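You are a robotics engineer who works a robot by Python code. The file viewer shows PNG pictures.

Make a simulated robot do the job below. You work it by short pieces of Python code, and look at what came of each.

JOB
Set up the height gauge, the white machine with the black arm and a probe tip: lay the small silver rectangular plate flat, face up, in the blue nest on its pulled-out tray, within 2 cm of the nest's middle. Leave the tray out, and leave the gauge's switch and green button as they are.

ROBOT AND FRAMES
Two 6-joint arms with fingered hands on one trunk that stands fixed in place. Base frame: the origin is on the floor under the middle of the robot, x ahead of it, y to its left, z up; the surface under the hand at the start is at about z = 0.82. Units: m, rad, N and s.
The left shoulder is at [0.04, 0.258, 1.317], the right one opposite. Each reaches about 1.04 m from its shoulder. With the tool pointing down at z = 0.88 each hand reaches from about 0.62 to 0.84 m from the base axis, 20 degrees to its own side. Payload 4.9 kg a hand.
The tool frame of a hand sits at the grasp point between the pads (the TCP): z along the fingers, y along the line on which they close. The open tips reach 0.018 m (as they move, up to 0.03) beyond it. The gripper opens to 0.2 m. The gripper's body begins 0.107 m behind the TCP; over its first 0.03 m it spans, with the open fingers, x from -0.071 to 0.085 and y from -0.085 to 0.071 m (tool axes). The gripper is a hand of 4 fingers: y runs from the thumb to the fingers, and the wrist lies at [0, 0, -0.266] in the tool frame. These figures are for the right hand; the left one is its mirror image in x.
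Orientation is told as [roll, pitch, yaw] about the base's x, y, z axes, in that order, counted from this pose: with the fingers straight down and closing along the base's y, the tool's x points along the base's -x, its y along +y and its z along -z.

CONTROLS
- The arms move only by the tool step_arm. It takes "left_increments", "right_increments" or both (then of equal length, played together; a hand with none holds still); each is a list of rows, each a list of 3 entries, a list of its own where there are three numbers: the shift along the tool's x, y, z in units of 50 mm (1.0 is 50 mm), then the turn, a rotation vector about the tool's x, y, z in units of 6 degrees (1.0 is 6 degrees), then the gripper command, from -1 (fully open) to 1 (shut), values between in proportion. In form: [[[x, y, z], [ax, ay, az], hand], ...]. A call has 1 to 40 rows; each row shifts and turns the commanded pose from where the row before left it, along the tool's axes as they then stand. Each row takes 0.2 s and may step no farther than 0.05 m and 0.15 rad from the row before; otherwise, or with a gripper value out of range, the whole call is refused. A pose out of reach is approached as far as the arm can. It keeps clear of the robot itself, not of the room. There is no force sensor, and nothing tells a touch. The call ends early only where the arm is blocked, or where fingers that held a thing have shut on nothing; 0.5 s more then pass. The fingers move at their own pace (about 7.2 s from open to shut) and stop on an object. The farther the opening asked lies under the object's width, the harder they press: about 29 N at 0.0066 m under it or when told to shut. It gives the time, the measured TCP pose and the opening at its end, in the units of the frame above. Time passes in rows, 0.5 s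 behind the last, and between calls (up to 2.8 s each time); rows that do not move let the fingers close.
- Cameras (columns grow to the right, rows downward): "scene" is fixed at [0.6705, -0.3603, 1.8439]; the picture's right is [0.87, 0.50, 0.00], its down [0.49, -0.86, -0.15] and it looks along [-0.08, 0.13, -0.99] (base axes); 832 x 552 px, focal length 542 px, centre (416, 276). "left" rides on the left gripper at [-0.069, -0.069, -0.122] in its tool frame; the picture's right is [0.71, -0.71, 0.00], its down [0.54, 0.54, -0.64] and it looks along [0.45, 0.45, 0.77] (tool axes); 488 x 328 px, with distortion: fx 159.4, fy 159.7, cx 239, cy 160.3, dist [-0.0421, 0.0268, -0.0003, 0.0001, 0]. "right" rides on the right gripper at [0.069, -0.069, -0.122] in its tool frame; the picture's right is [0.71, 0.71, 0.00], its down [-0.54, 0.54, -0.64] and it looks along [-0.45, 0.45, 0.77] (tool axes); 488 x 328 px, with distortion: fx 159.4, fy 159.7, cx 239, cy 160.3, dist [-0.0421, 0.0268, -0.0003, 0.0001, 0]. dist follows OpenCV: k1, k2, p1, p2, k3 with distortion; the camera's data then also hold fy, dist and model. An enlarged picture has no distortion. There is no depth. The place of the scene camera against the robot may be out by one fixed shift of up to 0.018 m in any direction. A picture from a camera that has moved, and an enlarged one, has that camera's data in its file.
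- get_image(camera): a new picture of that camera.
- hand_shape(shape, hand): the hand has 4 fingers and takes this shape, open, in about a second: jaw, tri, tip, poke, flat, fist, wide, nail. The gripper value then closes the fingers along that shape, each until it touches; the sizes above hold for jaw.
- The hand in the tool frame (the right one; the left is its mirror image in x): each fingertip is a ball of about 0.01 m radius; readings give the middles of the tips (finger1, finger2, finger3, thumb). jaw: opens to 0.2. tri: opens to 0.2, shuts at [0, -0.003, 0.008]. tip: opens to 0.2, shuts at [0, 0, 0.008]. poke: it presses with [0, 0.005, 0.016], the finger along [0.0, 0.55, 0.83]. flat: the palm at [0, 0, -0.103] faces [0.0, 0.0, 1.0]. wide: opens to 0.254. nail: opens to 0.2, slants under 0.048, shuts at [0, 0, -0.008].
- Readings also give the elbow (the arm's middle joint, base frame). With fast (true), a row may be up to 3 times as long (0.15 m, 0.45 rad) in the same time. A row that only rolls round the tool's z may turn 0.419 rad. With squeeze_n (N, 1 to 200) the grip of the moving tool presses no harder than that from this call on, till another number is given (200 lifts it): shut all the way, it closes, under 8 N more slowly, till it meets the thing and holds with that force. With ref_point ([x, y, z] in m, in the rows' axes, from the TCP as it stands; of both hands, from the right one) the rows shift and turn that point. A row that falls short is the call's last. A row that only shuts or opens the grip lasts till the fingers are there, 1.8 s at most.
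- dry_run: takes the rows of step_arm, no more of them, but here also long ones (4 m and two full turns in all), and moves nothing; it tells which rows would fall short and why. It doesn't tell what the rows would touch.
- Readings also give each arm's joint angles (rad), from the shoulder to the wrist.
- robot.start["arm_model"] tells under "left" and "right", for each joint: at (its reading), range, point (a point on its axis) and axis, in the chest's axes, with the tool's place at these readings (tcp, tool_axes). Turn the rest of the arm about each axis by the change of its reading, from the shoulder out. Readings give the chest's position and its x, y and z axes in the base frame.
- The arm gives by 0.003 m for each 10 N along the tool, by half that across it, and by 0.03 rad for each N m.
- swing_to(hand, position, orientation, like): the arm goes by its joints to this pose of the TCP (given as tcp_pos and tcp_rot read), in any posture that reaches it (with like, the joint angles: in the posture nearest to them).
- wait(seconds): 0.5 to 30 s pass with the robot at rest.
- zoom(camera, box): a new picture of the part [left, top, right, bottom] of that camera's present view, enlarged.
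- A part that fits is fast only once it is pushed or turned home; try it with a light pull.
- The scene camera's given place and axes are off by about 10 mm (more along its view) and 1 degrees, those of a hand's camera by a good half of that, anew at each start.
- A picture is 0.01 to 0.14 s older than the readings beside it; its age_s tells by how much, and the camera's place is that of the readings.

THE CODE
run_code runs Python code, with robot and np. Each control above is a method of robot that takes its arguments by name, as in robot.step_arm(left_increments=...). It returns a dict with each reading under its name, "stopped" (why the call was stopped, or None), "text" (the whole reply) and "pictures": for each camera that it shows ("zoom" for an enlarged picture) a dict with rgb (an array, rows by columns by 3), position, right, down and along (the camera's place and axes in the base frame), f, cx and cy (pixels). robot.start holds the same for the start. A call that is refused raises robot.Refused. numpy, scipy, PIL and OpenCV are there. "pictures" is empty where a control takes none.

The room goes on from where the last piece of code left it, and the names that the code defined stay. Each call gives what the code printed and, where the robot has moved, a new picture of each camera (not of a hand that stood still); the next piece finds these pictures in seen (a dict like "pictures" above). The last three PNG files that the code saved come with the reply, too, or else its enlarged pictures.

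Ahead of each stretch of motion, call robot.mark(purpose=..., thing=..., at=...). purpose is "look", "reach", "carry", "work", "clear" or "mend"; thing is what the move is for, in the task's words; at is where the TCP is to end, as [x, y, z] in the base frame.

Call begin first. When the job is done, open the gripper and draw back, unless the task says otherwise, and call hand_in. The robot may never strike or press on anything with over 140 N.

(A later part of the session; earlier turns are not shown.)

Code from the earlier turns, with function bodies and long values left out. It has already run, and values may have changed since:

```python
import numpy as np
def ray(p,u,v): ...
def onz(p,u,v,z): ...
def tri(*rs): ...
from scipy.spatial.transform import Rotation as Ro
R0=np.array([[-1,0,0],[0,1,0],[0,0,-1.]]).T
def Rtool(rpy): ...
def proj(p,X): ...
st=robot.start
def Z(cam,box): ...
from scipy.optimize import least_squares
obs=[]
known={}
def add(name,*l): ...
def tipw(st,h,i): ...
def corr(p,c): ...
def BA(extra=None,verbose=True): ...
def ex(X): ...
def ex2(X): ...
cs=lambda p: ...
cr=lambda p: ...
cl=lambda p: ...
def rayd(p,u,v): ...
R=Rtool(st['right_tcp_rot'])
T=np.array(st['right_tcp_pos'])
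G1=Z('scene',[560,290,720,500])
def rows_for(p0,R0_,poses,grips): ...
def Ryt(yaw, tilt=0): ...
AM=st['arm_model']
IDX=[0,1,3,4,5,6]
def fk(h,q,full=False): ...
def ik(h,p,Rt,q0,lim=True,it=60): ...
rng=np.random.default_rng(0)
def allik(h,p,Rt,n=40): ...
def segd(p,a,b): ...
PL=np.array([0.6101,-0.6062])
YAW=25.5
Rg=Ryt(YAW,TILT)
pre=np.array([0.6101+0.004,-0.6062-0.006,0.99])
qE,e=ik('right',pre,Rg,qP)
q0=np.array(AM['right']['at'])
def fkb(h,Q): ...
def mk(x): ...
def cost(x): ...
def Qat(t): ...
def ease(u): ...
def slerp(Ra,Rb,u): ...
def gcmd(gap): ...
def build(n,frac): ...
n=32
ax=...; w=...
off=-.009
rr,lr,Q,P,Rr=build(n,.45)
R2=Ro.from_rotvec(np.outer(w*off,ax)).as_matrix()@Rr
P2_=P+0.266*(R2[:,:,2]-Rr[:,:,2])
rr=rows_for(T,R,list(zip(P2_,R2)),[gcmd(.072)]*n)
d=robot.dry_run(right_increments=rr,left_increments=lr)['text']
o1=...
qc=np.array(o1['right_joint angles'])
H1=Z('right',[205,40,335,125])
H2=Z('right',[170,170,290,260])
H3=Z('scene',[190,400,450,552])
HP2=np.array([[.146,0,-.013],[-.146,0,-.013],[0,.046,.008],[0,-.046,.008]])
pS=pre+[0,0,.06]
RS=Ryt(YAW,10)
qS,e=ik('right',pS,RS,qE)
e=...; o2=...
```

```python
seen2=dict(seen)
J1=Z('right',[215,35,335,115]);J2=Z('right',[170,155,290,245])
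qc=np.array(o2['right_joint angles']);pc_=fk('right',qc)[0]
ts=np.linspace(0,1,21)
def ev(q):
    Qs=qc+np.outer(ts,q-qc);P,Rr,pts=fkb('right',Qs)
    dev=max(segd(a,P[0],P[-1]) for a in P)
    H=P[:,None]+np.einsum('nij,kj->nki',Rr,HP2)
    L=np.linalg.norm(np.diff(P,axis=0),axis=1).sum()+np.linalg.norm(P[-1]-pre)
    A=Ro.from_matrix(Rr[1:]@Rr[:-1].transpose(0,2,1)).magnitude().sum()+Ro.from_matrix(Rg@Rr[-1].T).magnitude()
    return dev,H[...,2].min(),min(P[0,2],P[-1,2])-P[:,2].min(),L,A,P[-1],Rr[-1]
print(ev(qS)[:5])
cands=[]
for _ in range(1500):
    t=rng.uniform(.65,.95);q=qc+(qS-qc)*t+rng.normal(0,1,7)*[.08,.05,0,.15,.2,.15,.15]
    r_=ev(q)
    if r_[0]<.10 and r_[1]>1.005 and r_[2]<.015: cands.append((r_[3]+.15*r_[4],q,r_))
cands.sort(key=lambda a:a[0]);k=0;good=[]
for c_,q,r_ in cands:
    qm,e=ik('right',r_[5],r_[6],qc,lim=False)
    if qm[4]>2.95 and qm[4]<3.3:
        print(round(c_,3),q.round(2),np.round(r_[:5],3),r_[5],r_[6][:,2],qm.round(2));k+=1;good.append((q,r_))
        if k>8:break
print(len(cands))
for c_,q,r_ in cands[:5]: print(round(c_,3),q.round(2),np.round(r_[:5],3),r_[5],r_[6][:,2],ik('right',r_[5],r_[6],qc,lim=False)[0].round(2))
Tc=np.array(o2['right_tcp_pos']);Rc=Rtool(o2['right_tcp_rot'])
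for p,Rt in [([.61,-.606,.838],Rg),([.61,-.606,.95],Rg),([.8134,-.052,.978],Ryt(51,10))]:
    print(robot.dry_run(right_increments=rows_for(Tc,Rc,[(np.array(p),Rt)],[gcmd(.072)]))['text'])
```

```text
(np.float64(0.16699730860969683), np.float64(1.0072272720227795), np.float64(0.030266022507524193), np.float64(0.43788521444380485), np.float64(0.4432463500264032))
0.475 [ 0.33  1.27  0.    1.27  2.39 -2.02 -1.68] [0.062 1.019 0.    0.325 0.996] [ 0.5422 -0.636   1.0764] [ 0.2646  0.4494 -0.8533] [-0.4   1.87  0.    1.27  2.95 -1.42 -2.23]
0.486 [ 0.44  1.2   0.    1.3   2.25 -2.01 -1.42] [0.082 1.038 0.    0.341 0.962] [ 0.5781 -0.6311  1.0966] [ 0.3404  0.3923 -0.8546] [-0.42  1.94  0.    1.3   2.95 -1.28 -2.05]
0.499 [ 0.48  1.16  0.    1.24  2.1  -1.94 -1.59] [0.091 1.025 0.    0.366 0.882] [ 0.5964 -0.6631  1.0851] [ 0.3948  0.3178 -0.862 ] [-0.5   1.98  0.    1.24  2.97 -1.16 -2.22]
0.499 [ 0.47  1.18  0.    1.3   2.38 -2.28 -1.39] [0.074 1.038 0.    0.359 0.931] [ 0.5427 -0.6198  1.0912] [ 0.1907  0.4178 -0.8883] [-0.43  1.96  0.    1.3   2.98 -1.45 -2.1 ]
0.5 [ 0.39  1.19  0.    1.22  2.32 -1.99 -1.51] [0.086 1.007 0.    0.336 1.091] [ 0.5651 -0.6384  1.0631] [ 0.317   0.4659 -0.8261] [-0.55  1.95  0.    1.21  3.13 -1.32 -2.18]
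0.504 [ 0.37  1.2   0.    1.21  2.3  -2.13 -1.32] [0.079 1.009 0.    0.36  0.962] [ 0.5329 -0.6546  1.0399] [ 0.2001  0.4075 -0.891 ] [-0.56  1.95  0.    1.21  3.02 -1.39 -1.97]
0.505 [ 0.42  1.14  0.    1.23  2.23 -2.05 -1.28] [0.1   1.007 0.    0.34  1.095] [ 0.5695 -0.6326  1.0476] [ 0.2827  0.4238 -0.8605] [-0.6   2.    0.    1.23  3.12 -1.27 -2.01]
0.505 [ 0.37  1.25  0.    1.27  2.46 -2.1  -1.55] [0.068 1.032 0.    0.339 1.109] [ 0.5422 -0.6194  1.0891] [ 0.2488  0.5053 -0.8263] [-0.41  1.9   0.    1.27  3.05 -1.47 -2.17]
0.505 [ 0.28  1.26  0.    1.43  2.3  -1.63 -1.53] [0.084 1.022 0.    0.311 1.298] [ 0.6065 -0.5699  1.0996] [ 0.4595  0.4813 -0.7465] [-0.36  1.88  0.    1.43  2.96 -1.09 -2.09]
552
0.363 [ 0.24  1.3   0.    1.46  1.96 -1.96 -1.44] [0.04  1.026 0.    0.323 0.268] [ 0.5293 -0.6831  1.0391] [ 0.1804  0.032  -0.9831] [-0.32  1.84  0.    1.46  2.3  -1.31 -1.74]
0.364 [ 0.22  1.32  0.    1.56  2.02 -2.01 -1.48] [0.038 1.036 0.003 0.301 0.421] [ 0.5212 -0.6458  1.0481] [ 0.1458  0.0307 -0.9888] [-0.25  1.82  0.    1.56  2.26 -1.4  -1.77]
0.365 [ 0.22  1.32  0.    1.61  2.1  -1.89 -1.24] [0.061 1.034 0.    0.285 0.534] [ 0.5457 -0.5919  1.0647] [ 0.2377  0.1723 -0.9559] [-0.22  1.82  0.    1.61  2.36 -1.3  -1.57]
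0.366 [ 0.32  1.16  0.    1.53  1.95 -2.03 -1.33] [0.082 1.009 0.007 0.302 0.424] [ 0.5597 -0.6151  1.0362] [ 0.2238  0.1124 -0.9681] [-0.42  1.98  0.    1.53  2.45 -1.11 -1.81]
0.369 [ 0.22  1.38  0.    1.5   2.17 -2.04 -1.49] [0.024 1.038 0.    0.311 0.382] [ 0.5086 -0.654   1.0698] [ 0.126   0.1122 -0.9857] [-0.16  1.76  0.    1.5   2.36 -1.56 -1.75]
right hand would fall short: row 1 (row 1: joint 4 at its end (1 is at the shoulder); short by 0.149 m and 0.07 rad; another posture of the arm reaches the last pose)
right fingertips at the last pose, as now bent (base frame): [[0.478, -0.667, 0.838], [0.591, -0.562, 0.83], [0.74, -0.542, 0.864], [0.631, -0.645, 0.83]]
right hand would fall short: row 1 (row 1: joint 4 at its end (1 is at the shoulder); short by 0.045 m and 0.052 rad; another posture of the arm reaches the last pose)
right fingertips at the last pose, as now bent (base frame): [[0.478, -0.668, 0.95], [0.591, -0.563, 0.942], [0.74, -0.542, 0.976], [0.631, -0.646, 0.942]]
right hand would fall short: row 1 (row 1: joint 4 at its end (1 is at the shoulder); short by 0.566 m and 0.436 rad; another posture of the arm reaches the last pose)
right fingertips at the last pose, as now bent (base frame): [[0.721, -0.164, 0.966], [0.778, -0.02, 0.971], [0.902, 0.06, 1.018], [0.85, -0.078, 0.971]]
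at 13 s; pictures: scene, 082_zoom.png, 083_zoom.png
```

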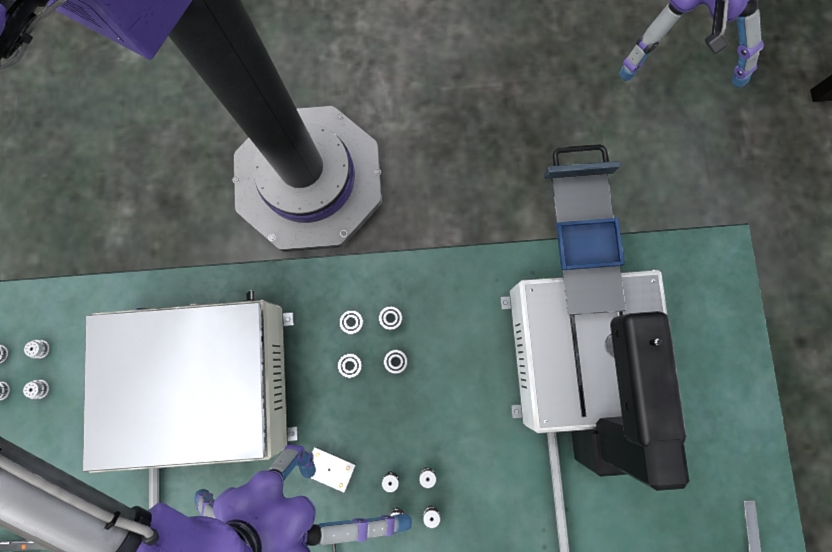

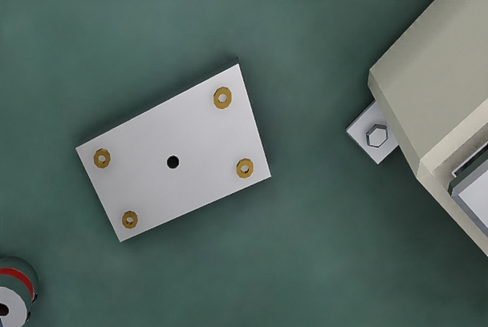

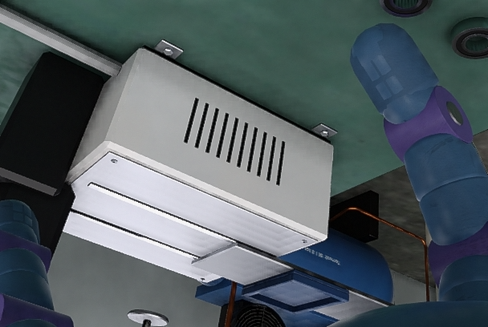

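```python
from scipy.optimize import minimize
res_=[]
for dmax in (.14,.12,.09):
    def obj(x):
        q=np.zeros(7);q[IDX]=x;r_=ev(q)
        qm,e=ik('right',r_[5],r_[6],qc,lim=False,it=15)
        return r_[3]+.15*r_[4]+20*max(0,r_[0]-dmax)+20*max(0,1.005-r_[1])+20*max(0,r_[2]-.012)+2*max(0,3.04-qm[4])
    so=minimize(obj,good[2][0][IDX],method='Nelder-Mead',options=dict(maxfev=700))
    q=np.zeros(7);q[IDX]=so.x;r_=ev(q);res_.append((q,r_))
    print(dmax,q.round(2),np.round(r_[:5],3),r_[5],r_[6][:,2])
    for qq in allik('right',r_[5],r_[6],30): print('    alt',qq.round(2),np.round(ev(qq)[:3],3))
```

```text
0.14 [ 0.46  1.09  0.    1.29  2.16 -2.11 -1.39] [0.11  1.005 0.002 0.34  0.848] [ 0.5775 -0.6146  1.049 ] [ 0.2564  0.3725 -0.8919]
    alt [-0.59  2.05  0.    1.3  -0.77  1.2   0.33] [0.236 1.002 0.   ]
    alt [ 0.46  1.09  0.    1.3  -2.42  2.11  0.31] [0.339 0.999 0.   ]
    alt [ 0.46  1.09  0.    1.29  2.16 -2.11 -1.39] [0.11  1.005 0.002]
0.12 [ 0.46  1.09  0.    1.29  2.16 -2.11 -1.39] [0.11  1.005 0.002 0.34  0.848] [ 0.5775 -0.6146  1.049 ] [ 0.2564  0.3725 -0.8919]
    alt [-0.59  2.05  0.    1.3  -0.77  1.2   0.33] [0.236 1.002 0.   ]
    alt [ 0.46  1.09  0.    1.3  -2.42  2.11  0.31] [0.339 0.999 0.   ]
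    alt [ 0.46  1.09  0.    1.29  2.16 -2.11 -1.39] [0.11  1.005 0.002]
0.09 [ 0.37  1.18  0.    1.29  2.28 -1.99 -1.49] [0.09  1.005 0.    0.319 0.985] [ 0.5656 -0.617   1.0575] [ 0.2872  0.4388 -0.8514]
    alt [-0.52  1.96  0.    1.29 -0.81  1.27  0.27] [0.243 1.004 0.   ]
    alt [ 0.37  1.18  0.    1.29 -2.17  1.99  0.33] [0.336 1.004 0.   ]
    alt [ 0.37  1.18  0.    1.29  2.28 -1.99 -1.49] [0.09  1.005 0.   ]
at 13 s; pictures: none, as the robot has not moved
```

```python
for q,r_ in (res_[0],res_[2]):
    robot.mark(purpose='mend',thing='arm posture for the small silver rectangular plate',at=r_[5].tolist())
    try:
        o3=robot.swing_to(hand='right',position=r_[5].tolist(),orientation=Ro.from_matrix(r_[6]@R0.T).as_euler('xyz').tolist(),like=q.tolist());print(o3['text']);break
    except robot.Refused as e: print('refused',e)
```

```text
t: 17.5
left_tcp_pos: [0.7702, 0.2704, 1.099]
left_tcp_rot: [0.167, -0.058, -0.441]
left_finger_gap: 0.1999
left_shape: jaw
left_fingertips: [[-0.1104, 0.0002, 0.0078], [0.0, 0.1104, 0.008], [0.1096, -0.0004, 0.0079], [0.0002, -0.1101, 0.0076]]
left_joint angles: [1.084, -0.037, 0.0, 1.059, 1.002, -2.716, 2.248]
left_elbow: [0.3846, 0.246, 1.1744]
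right_tcp_pos: [0.5747, -0.6133, 1.0495]
right_tcp_rot: [0.23, -0.399, 0.331]
right_finger_gap: 0.0724
right_shape: tip
right_fingertips: [[0.1459, 0.0001, -0.0137], [-0.0004, 0.0456, 0.0076], [-0.1461, 0.0, -0.0125], [0.0005, -0.0461, 0.008]]
right_joint angles: [-0.508, 1.988, 0.0, 1.363, 2.88, -1.154, -2.077]
right_elbow: [0.1445, -0.597, 1.4338]
chest position: [0.0011, 0.0011, 1.3173]
chest axes: [[1.0, 0.0, -0.0001], [0.0, 1.0, -0.0001], [0.0001, 0.0001, 1.0]]
at 17 s; pictures: scene, right
```

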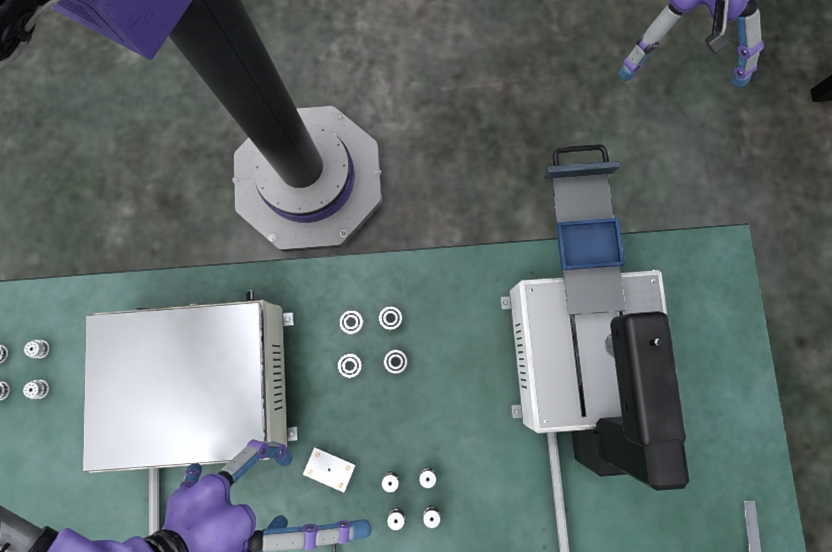

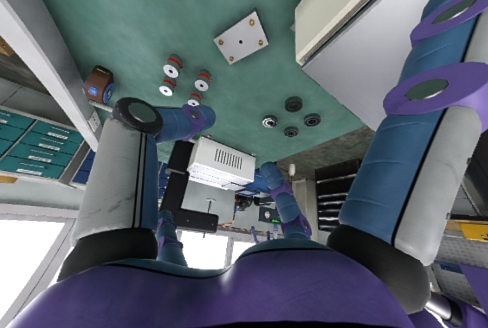

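```python
seen3=dict(seen)
K1=Z('right',[195,0,315,80]);K2=Z('right',[160,125,300,235])
qc=np.array(o3['right_joint angles'])
RG=np.array(AM['right']['range']);RG[IDX,0]-=.0175;RG[IDX,1]+=.0175
def jac(q,wr):
    P,Rr,pts,axs=fk('right',q,True)
    return P,Rr,np.r_[np.cross(axs[IDX],P-pts[IDX]).T,wr*axs[IDX].T]
def track(qs,P,Rr,lam,it,wr,kn,sub=2):
    q=np.array(qs,float);p0,r0=fk('right',q);out=[]
    for p1,r1 in zip(P,Rr):
        for s_ in range(1,sub+1):
            p=p0+(p1-p0)*s_/sub;Rt=slerp(r0,r1,s_/sub)
            for _ in range(it):
                a,Ra,J=jac(q,wr);e=np.r_[p-a,wr*Ro.from_matrix(Rt@Ra.T).as_rotvec()]
                Ji=np.linalg.solve(J.T@J+lam**2*np.eye(6),J.T)
                dq=Ji@e+kn*(np.eye(6)-Ji@J)@(q0-q)[IDX];dq*=min(1,.2/np.abs(dq).max())
                q[IDX]+=dq;q=np.clip(q,RG[:,0],RG[:,1])
        p0,r0=p1,r1;out.append(q.copy())
    return np.array(out)
ctl=[(lam,it,wr,kn) for lam in (.01,.03,.06) for it in (3,10) for wr in (.3,1) for kn in (0,.02)]
q2s=np.array(o2['right_joint angles']);Ps,Rs,_=fkb('right',q2s+np.outer(np.linspace(0,1,21)[1:],res_[0][0]-q2s))
Ps=np.r_[Ps,Ps[-1:],Ps[-1:]];Rs=np.r_[Rs,Rs[-1:],Rs[-1:]]
for c_ in ctl:
    print(c_,track(q0,P,Rr,*c_)[-1][IDX].round(2),track(q2s,Ps,Rs,*c_)[-1][IDX].round(2))
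print(o1['right_joint angles'],qc)
```

```text
(0.01, 3, 0.3, 0) [-0.88  2.39  1.24  2.88 -1.03 -2.06] [-0.59  2.05  1.29  2.88 -1.21 -2.15]
(0.01, 3, 0.3, 0.02) [-0.88  2.39  1.24  2.88 -1.03 -2.06] [ 0.46  1.09  1.3   2.16 -2.11 -1.39]
(0.01, 3, 1, 0) [-0.88  2.39  1.24  2.88 -1.03 -2.06] [-0.59  2.05  1.29  2.88 -1.21 -2.15]
(0.01, 3, 1, 0.02) [-0.88  2.39  1.24  2.88 -1.03 -2.06] [ 0.46  1.09  1.29  2.16 -2.11 -1.39]
(0.01, 10, 0.3, 0) [-0.88  2.39  1.24  2.88 -1.03 -2.06] [-0.59  2.05  1.29  2.88 -1.21 -2.15]
(0.01, 10, 0.3, 0.02) [-0.88  2.39  1.24  2.88 -1.03 -2.06] [ 0.46  1.09  1.3   2.16 -2.11 -1.39]
(0.01, 10, 1, 0) [-0.88  2.39  1.24  2.88 -1.03 -2.06] [-0.59  2.05  1.29  2.88 -1.21 -2.15]
(0.01, 10, 1, 0.02) [-0.88  2.39  1.24  2.88 -1.03 -2.06] [ 0.46  1.09  1.29  2.16 -2.11 -1.39]
(0.03, 3, 0.3, 0) [-0.88  2.39  1.25  2.88 -1.03 -2.06] [-0.58  2.04  1.3   2.88 -1.21 -2.14]
(0.03, 3, 0.3, 0.02) [-0.88  2.38  1.25  2.88 -1.02 -2.05] [ 0.45  1.1   1.3   2.16 -2.1  -1.39]
(0.03, 3, 1, 0) [-0.88  2.39  1.24  2.88 -1.03 -2.06] [-0.59  2.05  1.29  2.88 -1.21 -2.15]
(0.03, 3, 1, 0.02) [-0.88  2.39  1.25  2.88 -1.03 -2.06] [ 0.46  1.09  1.3   2.16 -2.11 -1.39]
(0.03, 10, 0.3, 0) [-0.88  2.39  1.25  2.88 -1.03 -2.06] [-0.58  2.04  1.3   2.88 -1.21 -2.14]
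(0.03, 10, 0.3, 0.02) [-0.88  2.38  1.25  2.88 -1.02 -2.05] [ 0.45  1.1   1.3   2.16 -2.1  -1.39]
(0.03, 10, 1, 0) [-0.88  2.39  1.24  2.88 -1.03 -2.06] [-0.59  2.05  1.29  2.88 -1.21 -2.15]
(0.03, 10, 1, 0.02) [-0.88  2.39  1.25  2.88 -1.03 -2.06] [ 0.46  1.09  1.3   2.16 -2.11 -1.39]
(0.06, 3, 0.3, 0) [-0.88  2.38  1.25  2.88 -1.03 -2.05] [-0.56  2.02  1.32  2.88 -1.19 -2.12]
(0.06, 3, 0.3, 0.02) [-0.86  2.37  1.28  2.87 -1.   -2.03] [ 0.43  1.11  1.31  2.16 -2.07 -1.4 ]
(0.06, 3, 1, 0) [-0.88  2.39  1.25  2.88 -1.03 -2.06] [-0.57  2.03  1.31  2.88 -1.21 -2.13]
(0.06, 3, 1, 0.02) [-0.87  2.38  1.27  2.88 -1.02 -2.05] [ 0.45  1.1   1.3   2.16 -2.1  -1.39]
(0.06, 10, 0.3, 0) [-0.88  2.38  1.25  2.88 -1.03 -2.05] [-0.56  2.02  1.32  2.88 -1.19 -2.12]
(0.06, 10, 0.3, 0.02) [-0.86  2.37  1.28  2.87 -1.   -2.03] [ 0.43  1.11  1.31  2.16 -2.07 -1.4 ]
(0.06, 10, 1, 0) [-0.88  2.39  1.25  2.88 -1.03 -2.06] [-0.57  2.03  1.31  2.88 -1.21 -2.13]
(0.06, 10, 1, 0.02) [-0.87  2.38  1.26  2.88 -1.03 -2.05] [ 0.45  1.1   1.3   2.16 -2.1  -1.39]
[-0.829, 2.358, 0.0, 1.299, 2.868, -0.979, -1.991] [-0.508  1.988  0.     1.363  2.88  -1.154 -2.077]
at 17 s; pictures: 090_zoom.png, 091_zoom.png
```

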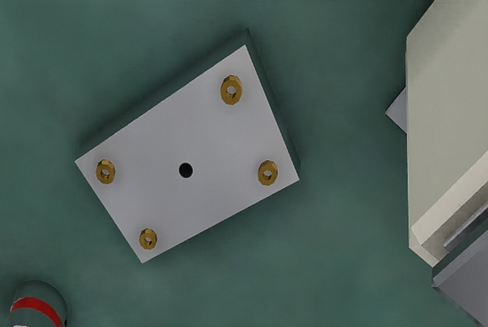

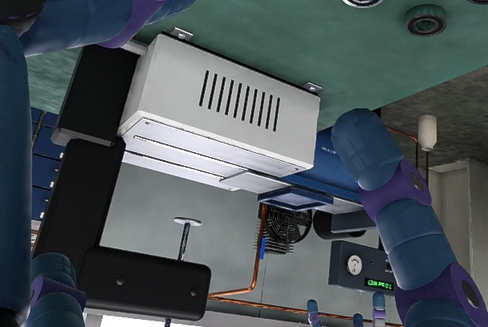

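```python
from scipy.optimize import lsq_linear
from scipy.interpolate import CubicSpline
for o_ in (st,o1,o2,o3):
    a,Ra=fk('right',o_['right_joint angles']);print(np.array(o_['right_tcp_pos'])-a,Ro.from_matrix(Rtool(o_['right_tcp_rot'])@Ra.T).as_rotvec())
def track2(qs,p0,r0,P,Rr,lam,it,wr,kn,box,dy=0,sub=2):
    q=np.clip(np.array(qs,float),RG[:,0],RG[:,1]);out=[];er=[]
    for p1,r1 in zip(P,Rr):
        for s_ in range(1,sub+1):
            p=p0+(p1-p0)*s_/sub+[0,dy,0];Rt=slerp(r0,r1,s_/sub)
            for _ in range(it):
                a,Ra,J=jac(q,wr);e=np.r_[p-a,wr*Ro.from_matrix(Rt@Ra.T).as_rotvec()]
                A=np.r_[J,lam*np.eye(6)];b=np.r_[e,lam*kn*(q0-q)[IDX]]
                dq=lsq_linear(A,b,(RG[IDX,0]-q[IDX],RG[IDX,1]-q[IDX]+1e-9),method='bvls').x if box else np.linalg.lstsq(A,b,rcond=None)[0]
                dq*=min(1,.2/np.abs(dq).max());q[IDX]+=dq;q=np.clip(q,RG[:,0],RG[:,1])
        p0,r0=p1,r1;out.append(q.copy());a,Ra=fk('right',q);er.append([np.linalg.norm(p-a),Ro.from_matrix(Rt@Ra.T).magnitude()])
    return np.array(out),np.array(er)
M=9;kn_=np.linspace(0,1,M);tt=np.linspace(0,1,41)
def spl(x):
    cp=np.zeros((M,7));cp[0]=qc;cp[-1]=qE;cp[:,1]=qc[1]+(qE[1]-qc[1])*kn_
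    cp[1:-1][:,[0,3,4,5,6]]=x.reshape(M-2,5);return CubicSpline(kn_,cp,bc_type='natural')
ts_=(qc[1]-np.pi/2)/(qc[1]-qE[1])
def cost2(x):
    sp=spl(x);Q=sp(tt);P,Rr,pts=fkb('right',Q)
    dR=Ro.from_matrix(Rr[1:]@Rr[:-1].transpose(0,2,1)).as_rotvec()
    H=P[:,None]+np.einsum('nij,kj->nki',Rr,HP2)
    zmin=1.01-0.03*np.clip((tt-.8)/.2,0,1)
    nv=np.linalg.svd(jac(sp(ts_),.3)[2])[2][-1];nv/=-nv[1]
    return np.concatenate([np.diff(P,axis=0).ravel()/.012,dR.ravel()/.08,np.diff(Q,axis=0).ravel()/.15,np.diff(P,2,axis=0).ravel()/.004,
      np.maximum(0,zmin[:,None]-H[...,2]).ravel()/.002,
      (sp([ts_-.12,ts_,ts_+.1])[:,4]-[2.89,2.94,2.89])/.003,np.maximum(0,sp([ts_-.04,ts_,ts_+.04],1)[:,IDX]@nv-.3)/.1])
x0=np.array([(qc+(qE-qc)*k)[[0,3,4,5,6]] for k in kn_[1:-1]]).ravel()
so=least_squares(cost2,x0,max_nfev=100);sp=spl(so.x)
Q=sp(tt);P,Rr,pts=fkb('right',Q)
for i in range(0,41,2): print(i,Q[i][IDX].round(2),P[i].round(3),Rr[i][:,2].round(2),pts[5][i].round(2))
print(np.linalg.norm(np.diff(P,axis=0),axis=1).sum(),Ro.from_matrix(Rr[1:]@Rr[:-1].transpose(0,2,1)).magnitude().sum())
Tc=np.array(o3['right_tcp_pos']);Rc=Rtool(o3['right_tcp_rot'])
print(robot.dry_run(right_increments=[[[0,0,0],[0,0,0],gcmd(.072)]])['text'],[tipw(o3,'right',i) for i in range(4)])
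```

```text
[ 0.0001 -0.     -0.0004] [ 0.0003 -0.0001 -0.0001]
[ 0.0005 -0.0014  0.    ] [-0.0008  0.0022  0.0019]
[-0.0004 -0.0023  0.0002] [ 0.0005 -0.0003  0.0008]
[-0.0003  0.0006  0.0003] [0.0018 0.0013 0.0019]
0 [-0.51  1.99  1.36  2.88 -1.15 -2.08] [ 0.575 -0.614  1.049] [ 0.29  0.34 -0.9 ] [ 0.5  -0.7   1.29]
2 [-0.44  1.93  1.35  2.92 -1.25 -2.06] [ 0.567 -0.613  1.066] [ 0.3   0.41 -0.86] [ 0.49 -0.72  1.3 ]
4 [-0.37  1.86  1.33  2.94 -1.34 -2.02] [ 0.56  -0.611  1.083] [ 0.31  0.47 -0.83] [ 0.48 -0.73  1.3 ]
6 [-0.29  1.8   1.33  2.93 -1.42 -1.94] [ 0.552 -0.609  1.099] [ 0.32  0.51 -0.8 ] [ 0.47 -0.74  1.31]
8 [-0.2   1.74  1.33  2.9  -1.5  -1.84] [ 0.546 -0.607  1.112] [ 0.32  0.54 -0.78] [ 0.46 -0.75  1.32]
10 [-0.12  1.68  1.32  2.89 -1.57 -1.79] [ 0.543 -0.606  1.121] [ 0.33  0.57 -0.75] [ 0.45 -0.76  1.32]
12 [-0.08  1.62  1.3   2.91 -1.6  -1.82] [ 0.545 -0.604  1.126] [ 0.36  0.62 -0.69] [ 0.45 -0.77  1.31]
14 [-0.04  1.56  1.27  2.95 -1.62 -1.91] [ 0.55  -0.603  1.126] [ 0.41  0.67 -0.62] [ 0.44 -0.78  1.29]
16 [-0.    1.49  1.24  2.94 -1.61 -2.02] [ 0.559 -0.604  1.125] [ 0.45  0.69 -0.57] [ 0.44 -0.79  1.28]
18 [ 0.06  1.43  1.24  2.87 -1.61 -2.09] [ 0.569 -0.605  1.122] [ 0.48  0.69 -0.55] [ 0.44 -0.79  1.27]
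20 [ 0.14  1.37  1.24  2.76 -1.63 -2.08] [ 0.578 -0.605  1.117] [ 0.48  0.67 -0.57] [ 0.45 -0.78  1.27]
22 [ 0.24  1.31  1.24  2.62 -1.71 -1.98] [ 0.583 -0.605  1.112] [ 0.46  0.63 -0.62] [ 0.46 -0.77  1.28]
24 [ 0.34  1.25  1.25  2.48 -1.81 -1.83] [ 0.586 -0.607  1.104] [ 0.42  0.58 -0.7 ] [ 0.47 -0.76  1.29]
26 [ 0.42  1.19  1.26  2.34 -1.92 -1.7 ] [ 0.59  -0.61   1.094] [ 0.38  0.5  -0.77] [ 0.49 -0.74  1.3 ]
28 [ 0.48  1.12  1.28  2.22 -2.02 -1.62] [ 0.594 -0.611  1.082] [ 0.34  0.43 -0.83] [ 0.5  -0.73  1.3 ]
30 [ 0.52  1.06  1.29  2.12 -2.1  -1.56] [ 0.598 -0.611  1.068] [ 0.3   0.36 -0.88] [ 0.52 -0.71  1.3 ]
32 [ 0.56  1.    1.29  2.02 -2.19 -1.49] [ 0.602 -0.611  1.053] [ 0.26  0.3  -0.92] [ 0.53 -0.69  1.3 ]
34 [ 0.59  0.94  1.29  1.93 -2.27 -1.42] [ 0.605 -0.612  1.038] [ 0.22  0.23 -0.95] [ 0.55 -0.67  1.29]
36 [ 0.62  0.88  1.28  1.84 -2.34 -1.37] [ 0.609 -0.613  1.022] [ 0.18  0.17 -0.97] [ 0.56 -0.66  1.28]
38 [ 0.64  0.82  1.26  1.74 -2.4  -1.32] [ 0.612 -0.613  1.005] [ 0.13  0.1  -0.99] [ 0.58 -0.64  1.27]
40 [ 0.66  0.75  1.24  1.64 -2.46 -1.28] [ 0.614 -0.612  0.99 ] [ 0.08  0.04 -1.  ] [ 0.59 -0.62  1.25]
0.2539775799165126 1.7089499190661632
every row is in reach
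right fingertips at the last pose, as now bent (base frame): [[0.446, -0.664, 1.005], [0.561, -0.571, 1.053], [0.702, -0.575, 1.116], [0.598, -0.652, 1.03]] [array([ 0.4436, -0.6615,  1.0051]), array([ 0.559 , -0.5699,  1.0524]), array([ 0.6985, -0.5738,  1.1175]), array([ 0.595 , -0.6519,  1.0324])]
at 17 s; pictures: scene
```

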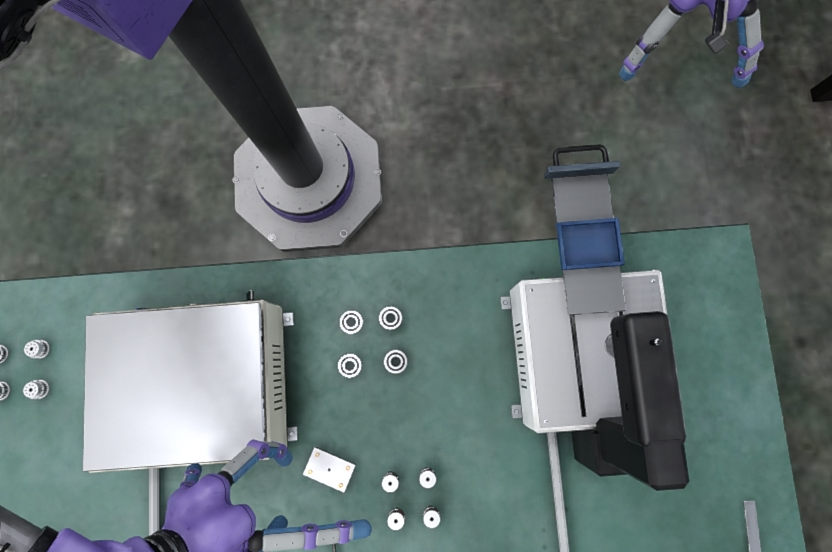

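```python
Tcmd,Rcmd=res_[0][1][5],res_[0][1][6]
print([Tcmd+Rcmd@np.array(t) for t in o3['right_fingertips']])
tr=np.r_[.05,.11,.17,.22,.26,.295,.325,.355,.385,.42,.46,.505,.55,.595,.64,.69,.745,.80,.855,.91,.96,1.0]
Q=sp(tr);Q[tr<.24,4]=2.85;Q[(tr>.24)&(tr<.28),4]=2.875
P,Rr,pts=fkb('right',Q)
P[:,1]-=.002*np.exp(-((tr-ts_)/.12)**2)
rr=rows_for(Tcmd,Rcmd,list(zip(P,Rr)),[gcmd(.072)]*len(tr))
print(np.array([np.linalg.norm(r[1]) for r in rr])*np.radians(6))
for lam,it,wr,kn,box in [(.01,3,.3,0,1),(.03,1,.3,0,1),(.03,10,.1,0,1),(.06,3,1,.02,1),(.06,3,.3,.1,0),(.01,10,1,0,0),(.03,3,.15,.1,1)]:
    for dy in (-.004,0,.005):
        qs,er=track2(qc,Tcmd,Rcmd,P,Rr,lam,it,wr,kn,box,dy)
        print((lam,it,wr,kn,box,dy),qs[[3,5,7,9,11,13,-1],1].round(2),er.max(0).round(3))
print(robot.dry_run(right_increments=rr+rows_for(P[-1],Rr[-1],[(np.array([.61,-.606,.838]),Rg)],[gcmd(.072)]))['text'])
```

```text
[array([ 0.4462, -0.6637,  1.0061]), array([ 0.5611, -0.5716,  1.0537]), array([ 0.7021, -0.5751,  1.1153]), array([ 0.598 , -0.6522,  1.0302])]
[0.0327 0.0637 0.0872 0.072  0.0709 0.0755 0.068  0.0722 0.0705 0.0753
 0.0707 0.0543 0.0645 0.094  0.1008 0.1035 0.1044 0.0961 0.0944 0.0941
 0.0855 0.0688]
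(0.01, 3, 0.3, 0, 1, -0.004) [1.74 1.59 1.47 1.43 1.35 1.25 0.76] [0.001 0.004]
(0.01, 3, 0.3, 0, 1, 0) [1.72 1.6  1.49 1.44 1.36 1.25 0.75] [0.001 0.003]
(0.01, 3, 0.3, 0, 1, 0.005) [1.7  1.57 1.49 1.44 1.38 1.26 0.75] [0.002 0.005]
(0.03, 1, 0.3, 0, 1, -0.004) [1.74 1.6  1.49 1.42 1.37 1.27 0.76] [0.001 0.009]
(0.03, 1, 0.3, 0, 1, 0) [1.74 1.6  1.49 1.44 1.39 1.29 0.76] [0.002 0.01 ]
(0.03, 1, 0.3, 0, 1, 0.005) [1.74 1.6  1.49 1.44 1.41 1.3  0.75] [0.002 0.011]
(0.03, 10, 0.1, 0, 1, -0.004) [1.74 1.6  1.48 1.43 1.35 1.25 0.76] [0.    0.008]
(0.03, 10, 0.1, 0, 1, 0) [1.73 1.6  1.49 1.44 1.37 1.26 0.75] [0.    0.006]
(0.03, 10, 0.1, 0, 1, 0.005) [1.71 1.6  1.49 1.44 1.39 1.27 0.75] [0.001 0.012]
(0.06, 3, 1, 0.02, 1, -0.004) [1.65 1.44 1.4  1.38 1.33 1.25 0.76] [0.005 0.002]
(0.06, 3, 1, 0.02, 1, 0) [1.63 1.44 1.41 1.39 1.34 1.26 0.75] [0.005 0.002]
(0.06, 3, 1, 0.02, 1, 0.005) [1.61 1.45 1.43 1.41 1.36 1.27 0.75] [0.006 0.002]
(0.06, 3, 0.3, 0.1, 0, -0.004) [1.42 1.4  1.36 1.34 1.31 1.29 0.78] [0.013 0.069]
(0.06, 3, 0.3, 0.1, 0, 0) [1.43 1.4  1.37 1.34 1.31 1.29 0.78] [0.013 0.068]
(0.06, 3, 0.3, 0.1, 0, 0.005) [1.43 1.41 1.37 1.35 1.32 1.3  0.77] [0.012 0.066]
(0.01, 10, 1, 0, 0, -0.004) [1.74 1.68 1.68 1.74 1.83 1.92 2.38] [0.136 0.54 ]
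(0.01, 10, 1, 0, 0, 0) [1.72 1.64 1.51 1.46 1.36 1.25 0.75] [0.017 0.064]
(0.01, 10, 1, 0, 0, 0.005) [1.69 1.57 1.55 1.5  1.38 1.26 0.75] [0.023 0.091]
(0.03, 3, 0.15, 0.1, 1, -0.004) [1.44 1.42 1.39 1.37 1.33 1.29 0.78] [0.005 0.088]
(0.03, 3, 0.15, 0.1, 1, 0) [1.44 1.42 1.4  1.37 1.34 1.3  0.78] [0.005 0.087]
(0.03, 3, 0.15, 0.1, 1, 0.005) [1.45 1.43 1.41 1.38 1.35 1.31 0.77] [0.005 0.085]
every row is in reach
right fingertips at the last pose, as now bent (base frame): [[0.478, -0.669, 0.838], [0.591, -0.564, 0.83], [0.74, -0.544, 0.864], [0.63, -0.647, 0.83]]
at 17 s; pictures: scene
```

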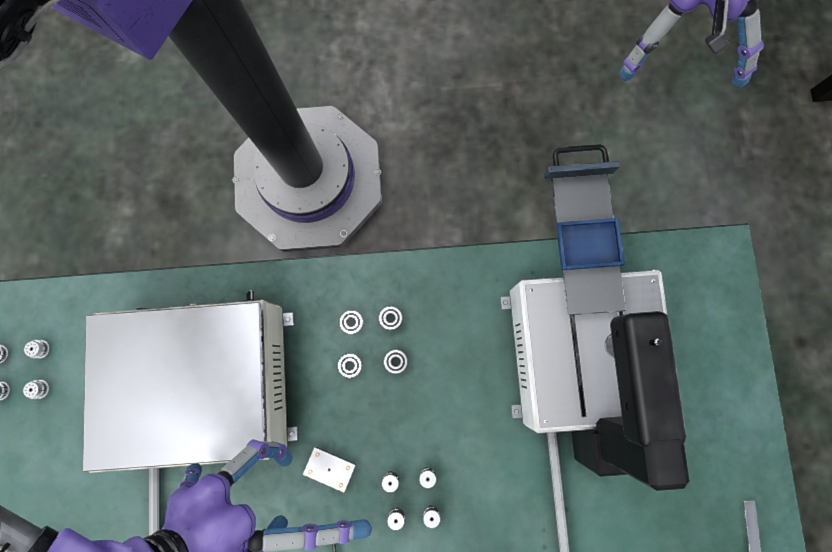

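```python
robot.mark(purpose='mend',thing='arm posture for the small silver rectangular plate',at=P[11].tolist())
o4=robot.step_arm(right_increments=rr[:12]);print(o4['text'][o4['text'].find('right_tcp_pos'):])
if o4['right_joint angles'][1]<1.52 and not o4['stopped'] and 'out of reach' not in o4['text']:
    robot.mark(purpose='reach',thing='small silver rectangular plate',at=P[-1].tolist())
    o5=robot.step_arm(right_increments=rr[12:]);print(o5['text'][o5['text'].find('right_tcp_pos'):])
    Tcmd,Rcmd=P[-1],Rr[-1]
```

```text
right_tcp_pos: [0.5793, -0.6046, 1.1165]
right_tcp_rot: [0.451, -0.886, 0.387]
right_finger_gap: 0.0724
right_shape: tip
right_fingertips: [[0.1459, 0.0001, -0.0137], [-0.0004, 0.0456, 0.0076], [-0.1461, 0.0, -0.0125], [0.0005, -0.0461, 0.008]]
right_joint angles: [0.18, 1.342, 0.0, 1.227, 2.728, -1.665, -2.053]
right_elbow: [0.0866, -0.6219, 1.2418]
right joints allow a turn about the tool's z of: [5.061, -0.873]
chest position: [0.001, 0.0009, 1.3173]
chest axes: [[1.0, 0.0, 0.0], [0.0, 1.0, 0.0], [0.0, 0.0, 1.0]]
right_tcp_pos: [0.6136, -0.6135, 0.9906]
right_tcp_rot: [0.006, -0.087, 0.445]
right_finger_gap: 0.0724
right_shape: tip
right_fingertips: [[0.1459, 0.0001, -0.0137], [-0.0004, 0.0456, 0.0076], [-0.1461, 0.0, -0.0125], [0.0005, -0.0461, 0.008]]
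right_joint angles: [0.668, 0.752, 0.0, 1.23, 1.644, -2.463, -1.286]
right_elbow: [0.2363, -0.5148, 1.1218]
right joints allow a turn about the tool's z of: [4.189, -1.571]
chest position: [0.0011, 0.001, 1.3173]
chest axes: [[1.0, 0.0, -0.0001], [0.0, 1.0, -0.0001], [0.0001, 0.0001, 1.0]]
at 23 s; pictures: scene, right
```

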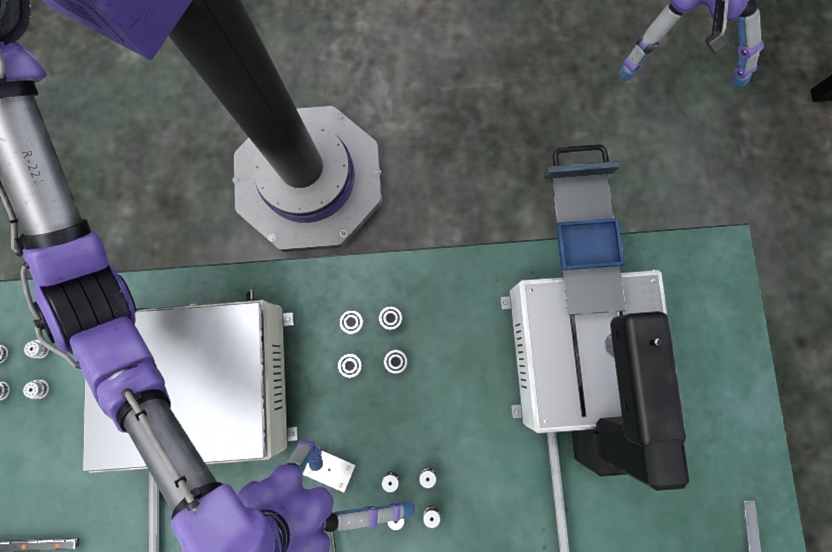

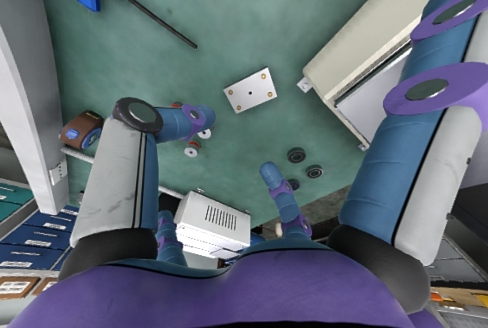

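```python
L1=Z('right',[205,45,335,130]);L2=Z('right',[165,90,305,200]);L3=Z('right',[290,0,430,130])
```

```text
at 23 s; pictures: 099_zoom.png, 100_zoom.png, 101_zoom.png
```

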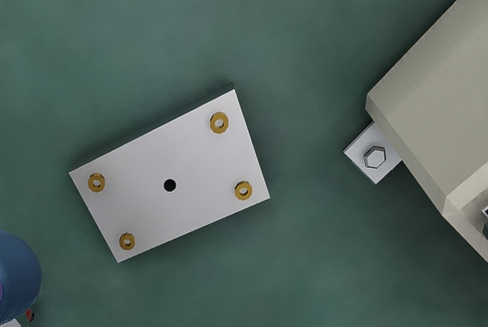

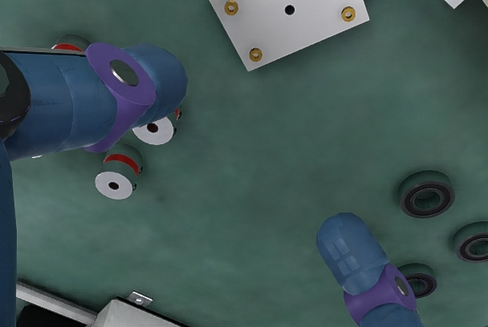

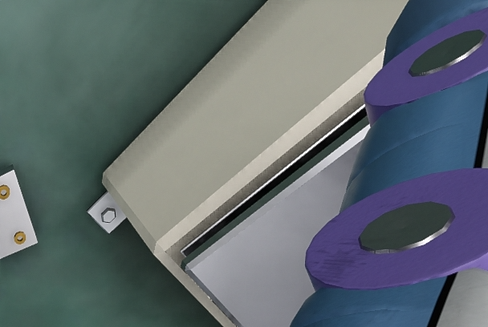

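```python
for p_,l in [(L1,[(270,198),(118,263),(69,172),(234,89),(170,185)]),(H1,[(288,187),(136,261),(84,171),(246,77),(185,179)]),(J1,[(271,177),(120,242),(76,148),(238,64),(173,162)]),(K1,[(299,180),(142,263),(75,161),(245,44),(186,170)])]:
    for i,a in enumerate(l): add(f'pl{i}',('right',p_,a))
add('mb',('right',L1,(375,157)),('right',H1,(397,141)),('right',J1,(377,136)),('scene',H3,(328,174)))
add('bolt0',('right',H2,(340,135)),('right',J2,(326,131)),('right',K2,(311,87)),('scene',G1,(63,33)))
add('bolt1',('right',H2,(167,60)),('right',J2,(168,50)),('right',K2,(183,35)),('scene',G1,(92,320)),('right',L2,(140,299)))
add('scr0',('right',J2,(305,241)),('right',K2,(299,166)))
add('scr2',('right',J2,(114,161)),('right',K2,(147,122)),('right',H2,(111,188)),('scene',G1,(168,345)))
add('mcb',('right',L1,(366,94)),('right',H1,(385,74)),('right',J1,(369,69)),('right',K1,(406,38)))
add('mct',('right',L1,(446,195)),('right',H1,(459,170)),('right',J1,(419,160)),('right',K1,(409,228)))
add('sp1',('right',L2,(153,129)));add('sp3',('right',L2,(114,185))) if False else None
obs.pop()
add('sp0',('right',L2,(153,129)));add('sp1',('right',L2,(114,185)))
for nm,i,uv in [('t5f2',1,(343,238)),('t5th',3,(152,80))]:
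    known[nm]=(tipw(o5,'right',i),np.array([.0015]*3));add(nm,('right',L2,uv))
for nm,i,uv in [('t1f3',2,(697,431)),('t1f1',0,(88,328)),('t1f2',1,(414,265))]:
    known[nm]=(tipw(o1,'right',i),np.array([.002]*3));add(nm,('scene',H3,uv))
def ex3(X): return ex2(X)+[(X['scr2'][2]-X['scr0'][2])/.0005,(X['mb'][2]-X['bolt0'][2])/.001]
C,X=BA(ex3)
pc=np.array([X[f'pl{i}'] for i in range(4)]);print(pc.mean(0),[(np.linalg.norm(pc[i]-pc[i-1]).round(4),np.degrees(np.arctan2(*(pc[i]-pc[i-1])[1::-1])).round(1)) for i in range(4)])
```

```text
cost 61.178086539313696 {'scene': array([-0.0012, -0.0038,  0.0031,  0.0054, -0.0132,  0.0189]), 'right': array([-0.0015,  0.0051, -0.0029, -0.0138, -0.0019,  0.0025]), 'left': array([ 0.0028,  0.0008,  0.004 , -0.0017,  0.0075, -0.0053])}
base [0.0008 0.0058 0.0515] [0.0035 0.003  0.0116]
be0 [ 0.5096 -0.3577  0.8296] [0.0015 0.0015 0.0027]
be1 [ 0.5706 -0.3153  0.8297] [0.0016 0.0016 0.0028]
be2 [ 0.5469 -0.428   0.8297] [0.0015 0.0014 0.0028]
be3 [ 0.6175 -0.3804  0.8296] [0.0016 0.0015 0.0028]
bolt0 [ 0.7463 -0.1848  0.8238] [0.0008 0.0011 0.0014]
bolt1 [ 0.856  -0.3527  0.8237] [0.0009 0.001  0.0014]
left0 [ 0.839  -0.0015  1.0891] [0.0011 0.0013 0.0018]
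left2 [0.6371 0.0914 1.0884] [0.0011 0.0014 0.0018]
left3 [ 0.6917 -0.0551  1.0883] [0.001  0.0012 0.0019]
m0 [ 0.5152 -0.6107  0.9506] [0.0009 0.001  0.0023]
mb [ 0.5172 -0.5846  0.8248] [0.0009 0.0008 0.0014]
mcb [ 0.52   -0.6144  0.8314] [0.0009 0.0012 0.0023]
mct [ 0.5206 -0.6149  0.9351] [0.0008 0.0011 0.0012]
n0 [ 0.7494 -0.0474  0.9612] [0.0009 0.0013 0.0023]
n1 [0.8348 0.0076 0.9613] [0.0011 0.0015 0.0024]
pl0 [ 0.5657 -0.5845  0.8329] [0.0007 0.0007 0.0012]
pl0b [ 0.5657 -0.5845  0.8196] [0.0008 0.0007 0.0022]
pl1 [ 0.6452 -0.5754  0.8329] [0.0007 0.0007 0.0012]
pl2 [ 0.651  -0.6252  0.8328] [0.0007 0.0007 0.0012]
pl3 [ 0.5716 -0.6343  0.8328] [0.0008 0.0007 0.0012]
pl4 [ 0.6083 -0.6049  0.8329] [0.0007 0.0007 0.0011]
right0 [ 0.3294 -0.4408  1.2081] [0.0012 0.0011 0.0018]
right1 [ 0.4752 -0.389   1.2085] [0.0011 0.0011 0.0019]
right2 [ 0.5291 -0.5355  1.2082] [0.0011 0.0011 0.0019]
scr0 [ 0.7655 -0.1646  0.9377] [0.0009 0.0011 0.0013]
scr1 [ 0.9372 -0.0527  0.9378] [0.0012 0.0014 0.0014]
scr2 [ 0.8831 -0.3443  0.9377] [0.0009 0.001  0.0013]
sp0 [ 0.7143 -0.5662  0.8539] [0.0012 0.0011 0.0017]
sp1 [ 0.7677 -0.5295  0.8537] [0.0013 0.0012 0.0017]
sp2 [ 0.7527 -0.6168  0.8537] [0.0017 0.0015 0.0019]
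sp3 [ 0.8034 -0.5828  0.8538] [0.0018 0.0015 0.0019]
t1f1 [ 0.4796 -0.6628  0.9927] [0.001  0.001  0.0019]
t1f2 [ 0.5993 -0.5643  0.9901] [0.0008 0.0009 0.0019]
t1f3 [ 0.7482 -0.5542  1.0296] [0.0009 0.0009 0.0019]
t5f2 [ 0.5956 -0.5704  0.9851] [0.0008 0.0012 0.0012]
t5th [ 0.6355 -0.6541  0.9836] [0.001  0.001  0.0013]
[ 0.6084 -0.6049  0.8329] [(np.float64(0.0502), np.float64(96.8)), (np.float64(0.0801), np.float64(6.5)), (np.float64(0.0501), np.float64(-83.4)), (np.float64(0.0799), np.float64(-173.4))]
at 23 s; pictures: none, as the robot has not moved
```

```python
PL=np.array([0.6084,-0.6049]);Rg=Ryt(25.5,6.5)
off_=np.array([-.0004,-.0011,.0004])
pg=np.r_[PL,0.8330]-Rg@[0,0,.008]-off_
def short(o): 
    t=o['text'];print('t',o['t'],o['stopped']);print(t[t.find('right_tcp_pos'):t.find('chest position')])
u=np.array([.08,.23,.42,.6,.75,.86,.93,.975,1])
poses=[(Tcmd+(pg-Tcmd)*a,slerp(Rcmd,Rg,a)) for a in u]
robot.mark(purpose='reach',thing='small silver rectangular plate',at=pg.tolist())
o6=robot.step_arm(right_increments=rows_for(Tcmd,Rcmd,poses,[gcmd(.072)]*len(u)));short(o6)
Tcmd,Rcmd=pg,Rg
print([tipw(o6,'right',i) for i in range(4)])
M1=Z('right',[150,85,330,205]);M2=Z('scene',[220,400,450,552])
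```

```text
t 25.0 None
right_tcp_pos: [0.6074, -0.6047, 0.8504]
right_tcp_rot: [0.019, -0.113, 0.446]
right_finger_gap: 0.0733
right_shape: tip
right_fingertips: [[0.1459, 0.0001, -0.0137], [0.0011, 0.0455, 0.007], [-0.1461, 0.0, -0.0125], [0.0005, -0.0461, 0.008]]
right_joint angles: [0.503, 0.691, 0.0, 1.133, 1.363, -2.021, -1.611]
right_elbow: [0.2066, -0.4949, 1.0772]
right joints allow a turn about the tool's z of: [4.538, -1.396]

[array([ 0.4753, -0.668 ,  0.8476]), array([ 0.5874, -0.5637,  0.8442]), array([ 0.7372, -0.5429,  0.8793]), array([ 0.6277, -0.6459,  0.8415])]
at 25 s; pictures: scene, right, 103_zoom.png, 104_zoom.png
```

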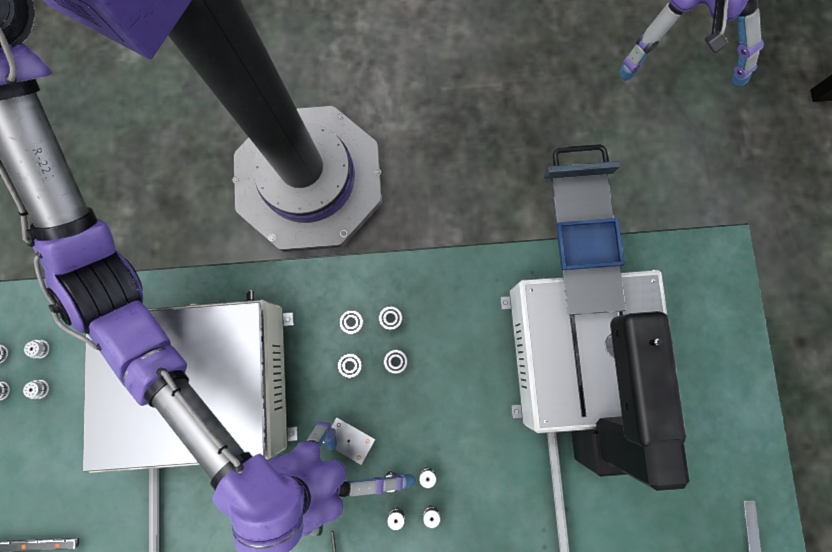

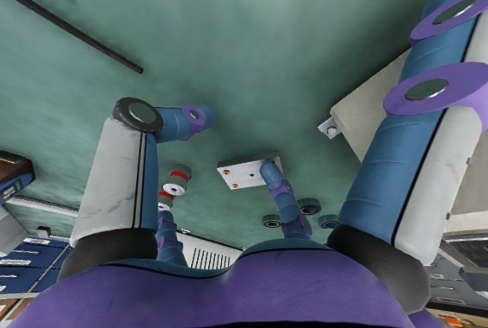

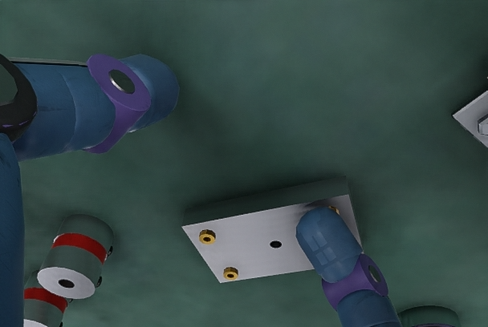

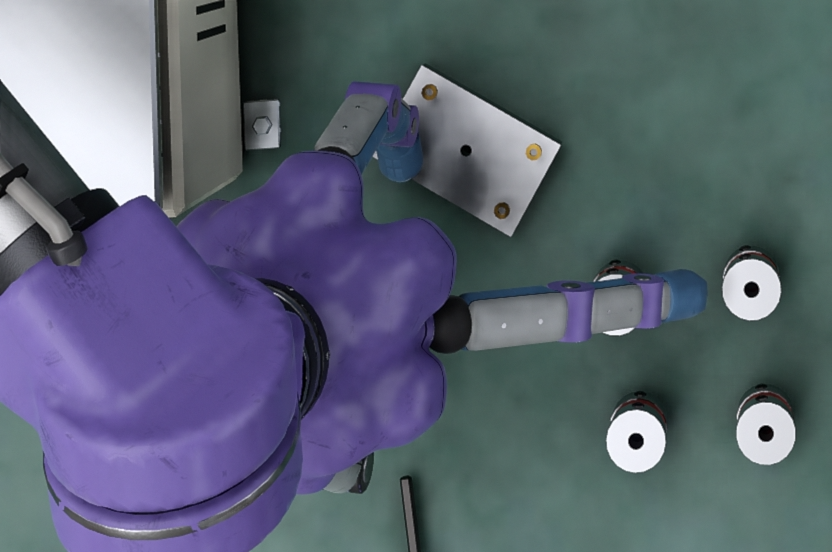

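```python
sc=[(422,65),(561,145),(511,237),None,(466,151)]
hc=[None,(220,283),(182,226),(349,194),(276,244)]
pts_=[]
for a,b in zip(sc,hc):
    print(onz(cs(M2),*a,.8329) if a else None,onz(cr(M1),*b,.8329) if b else None,tri(ray(cs(M2),*a),ray(cr(M1),*b)) if a and b else None)
print(onz(cr(M1),335,210,.835))
print(robot.dry_run(right_increments=[[[0,0,0],[0,0,0],gcmd(.072)]])['text'])
print([Tcmd+Rcmd@np.array(t) for t in o6['right_fingertips']])
print('spools',[onz(cs(M2),*a,.8538) for a in [(751,289),(636,441),(765,433)]])
M3=Z('right',[205,140,295,200])
```

```text
[ 0.5742 -0.5196  0.8329] None None
[ 0.6544 -0.5194  0.8329] [ 0.6552 -0.5188  0.8329] (array([ 0.6546, -0.5194,  0.8334]), [np.float64(0.00023887678361766791), np.float64(0.00023887678361750935)])
[ 0.6545 -0.5696  0.8329] [ 0.6549 -0.5694  0.8329] (array([ 0.6546, -0.5696,  0.8332]), [np.float64(0.00012130663881180262), np.float64(0.00012130663881176054)])
None [ 0.5747 -0.569   0.8329] None
[ 0.6144 -0.5449  0.8329] [ 0.6149 -0.5442  0.8329] (array([ 0.6146, -0.5448,  0.8335]), [np.float64(9.720827727076308e-05), np.float64(9.720827727077014e-05)])
[ 0.5821 -0.5629  0.835 ]
every row is in reach
right fingertips at the last pose, as now bent (base frame): [[0.476, -0.667, 0.837], [0.589, -0.564, 0.834], [0.738, -0.542, 0.87], [0.629, -0.645, 0.833]]
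[array([ 0.4757, -0.6672,  0.8376]), array([ 0.5881, -0.5633,  0.8335]), array([ 0.7377, -0.5423,  0.8695]), array([ 0.6282, -0.6456,  0.8325])]
spools [array([ 0.7678, -0.5298,  0.8538]), array([ 0.7532, -0.6171,  0.8538]), array([ 0.8051, -0.584 ,  0.8538])]
at 25 s; pictures: scene, 107_zoom.png
```

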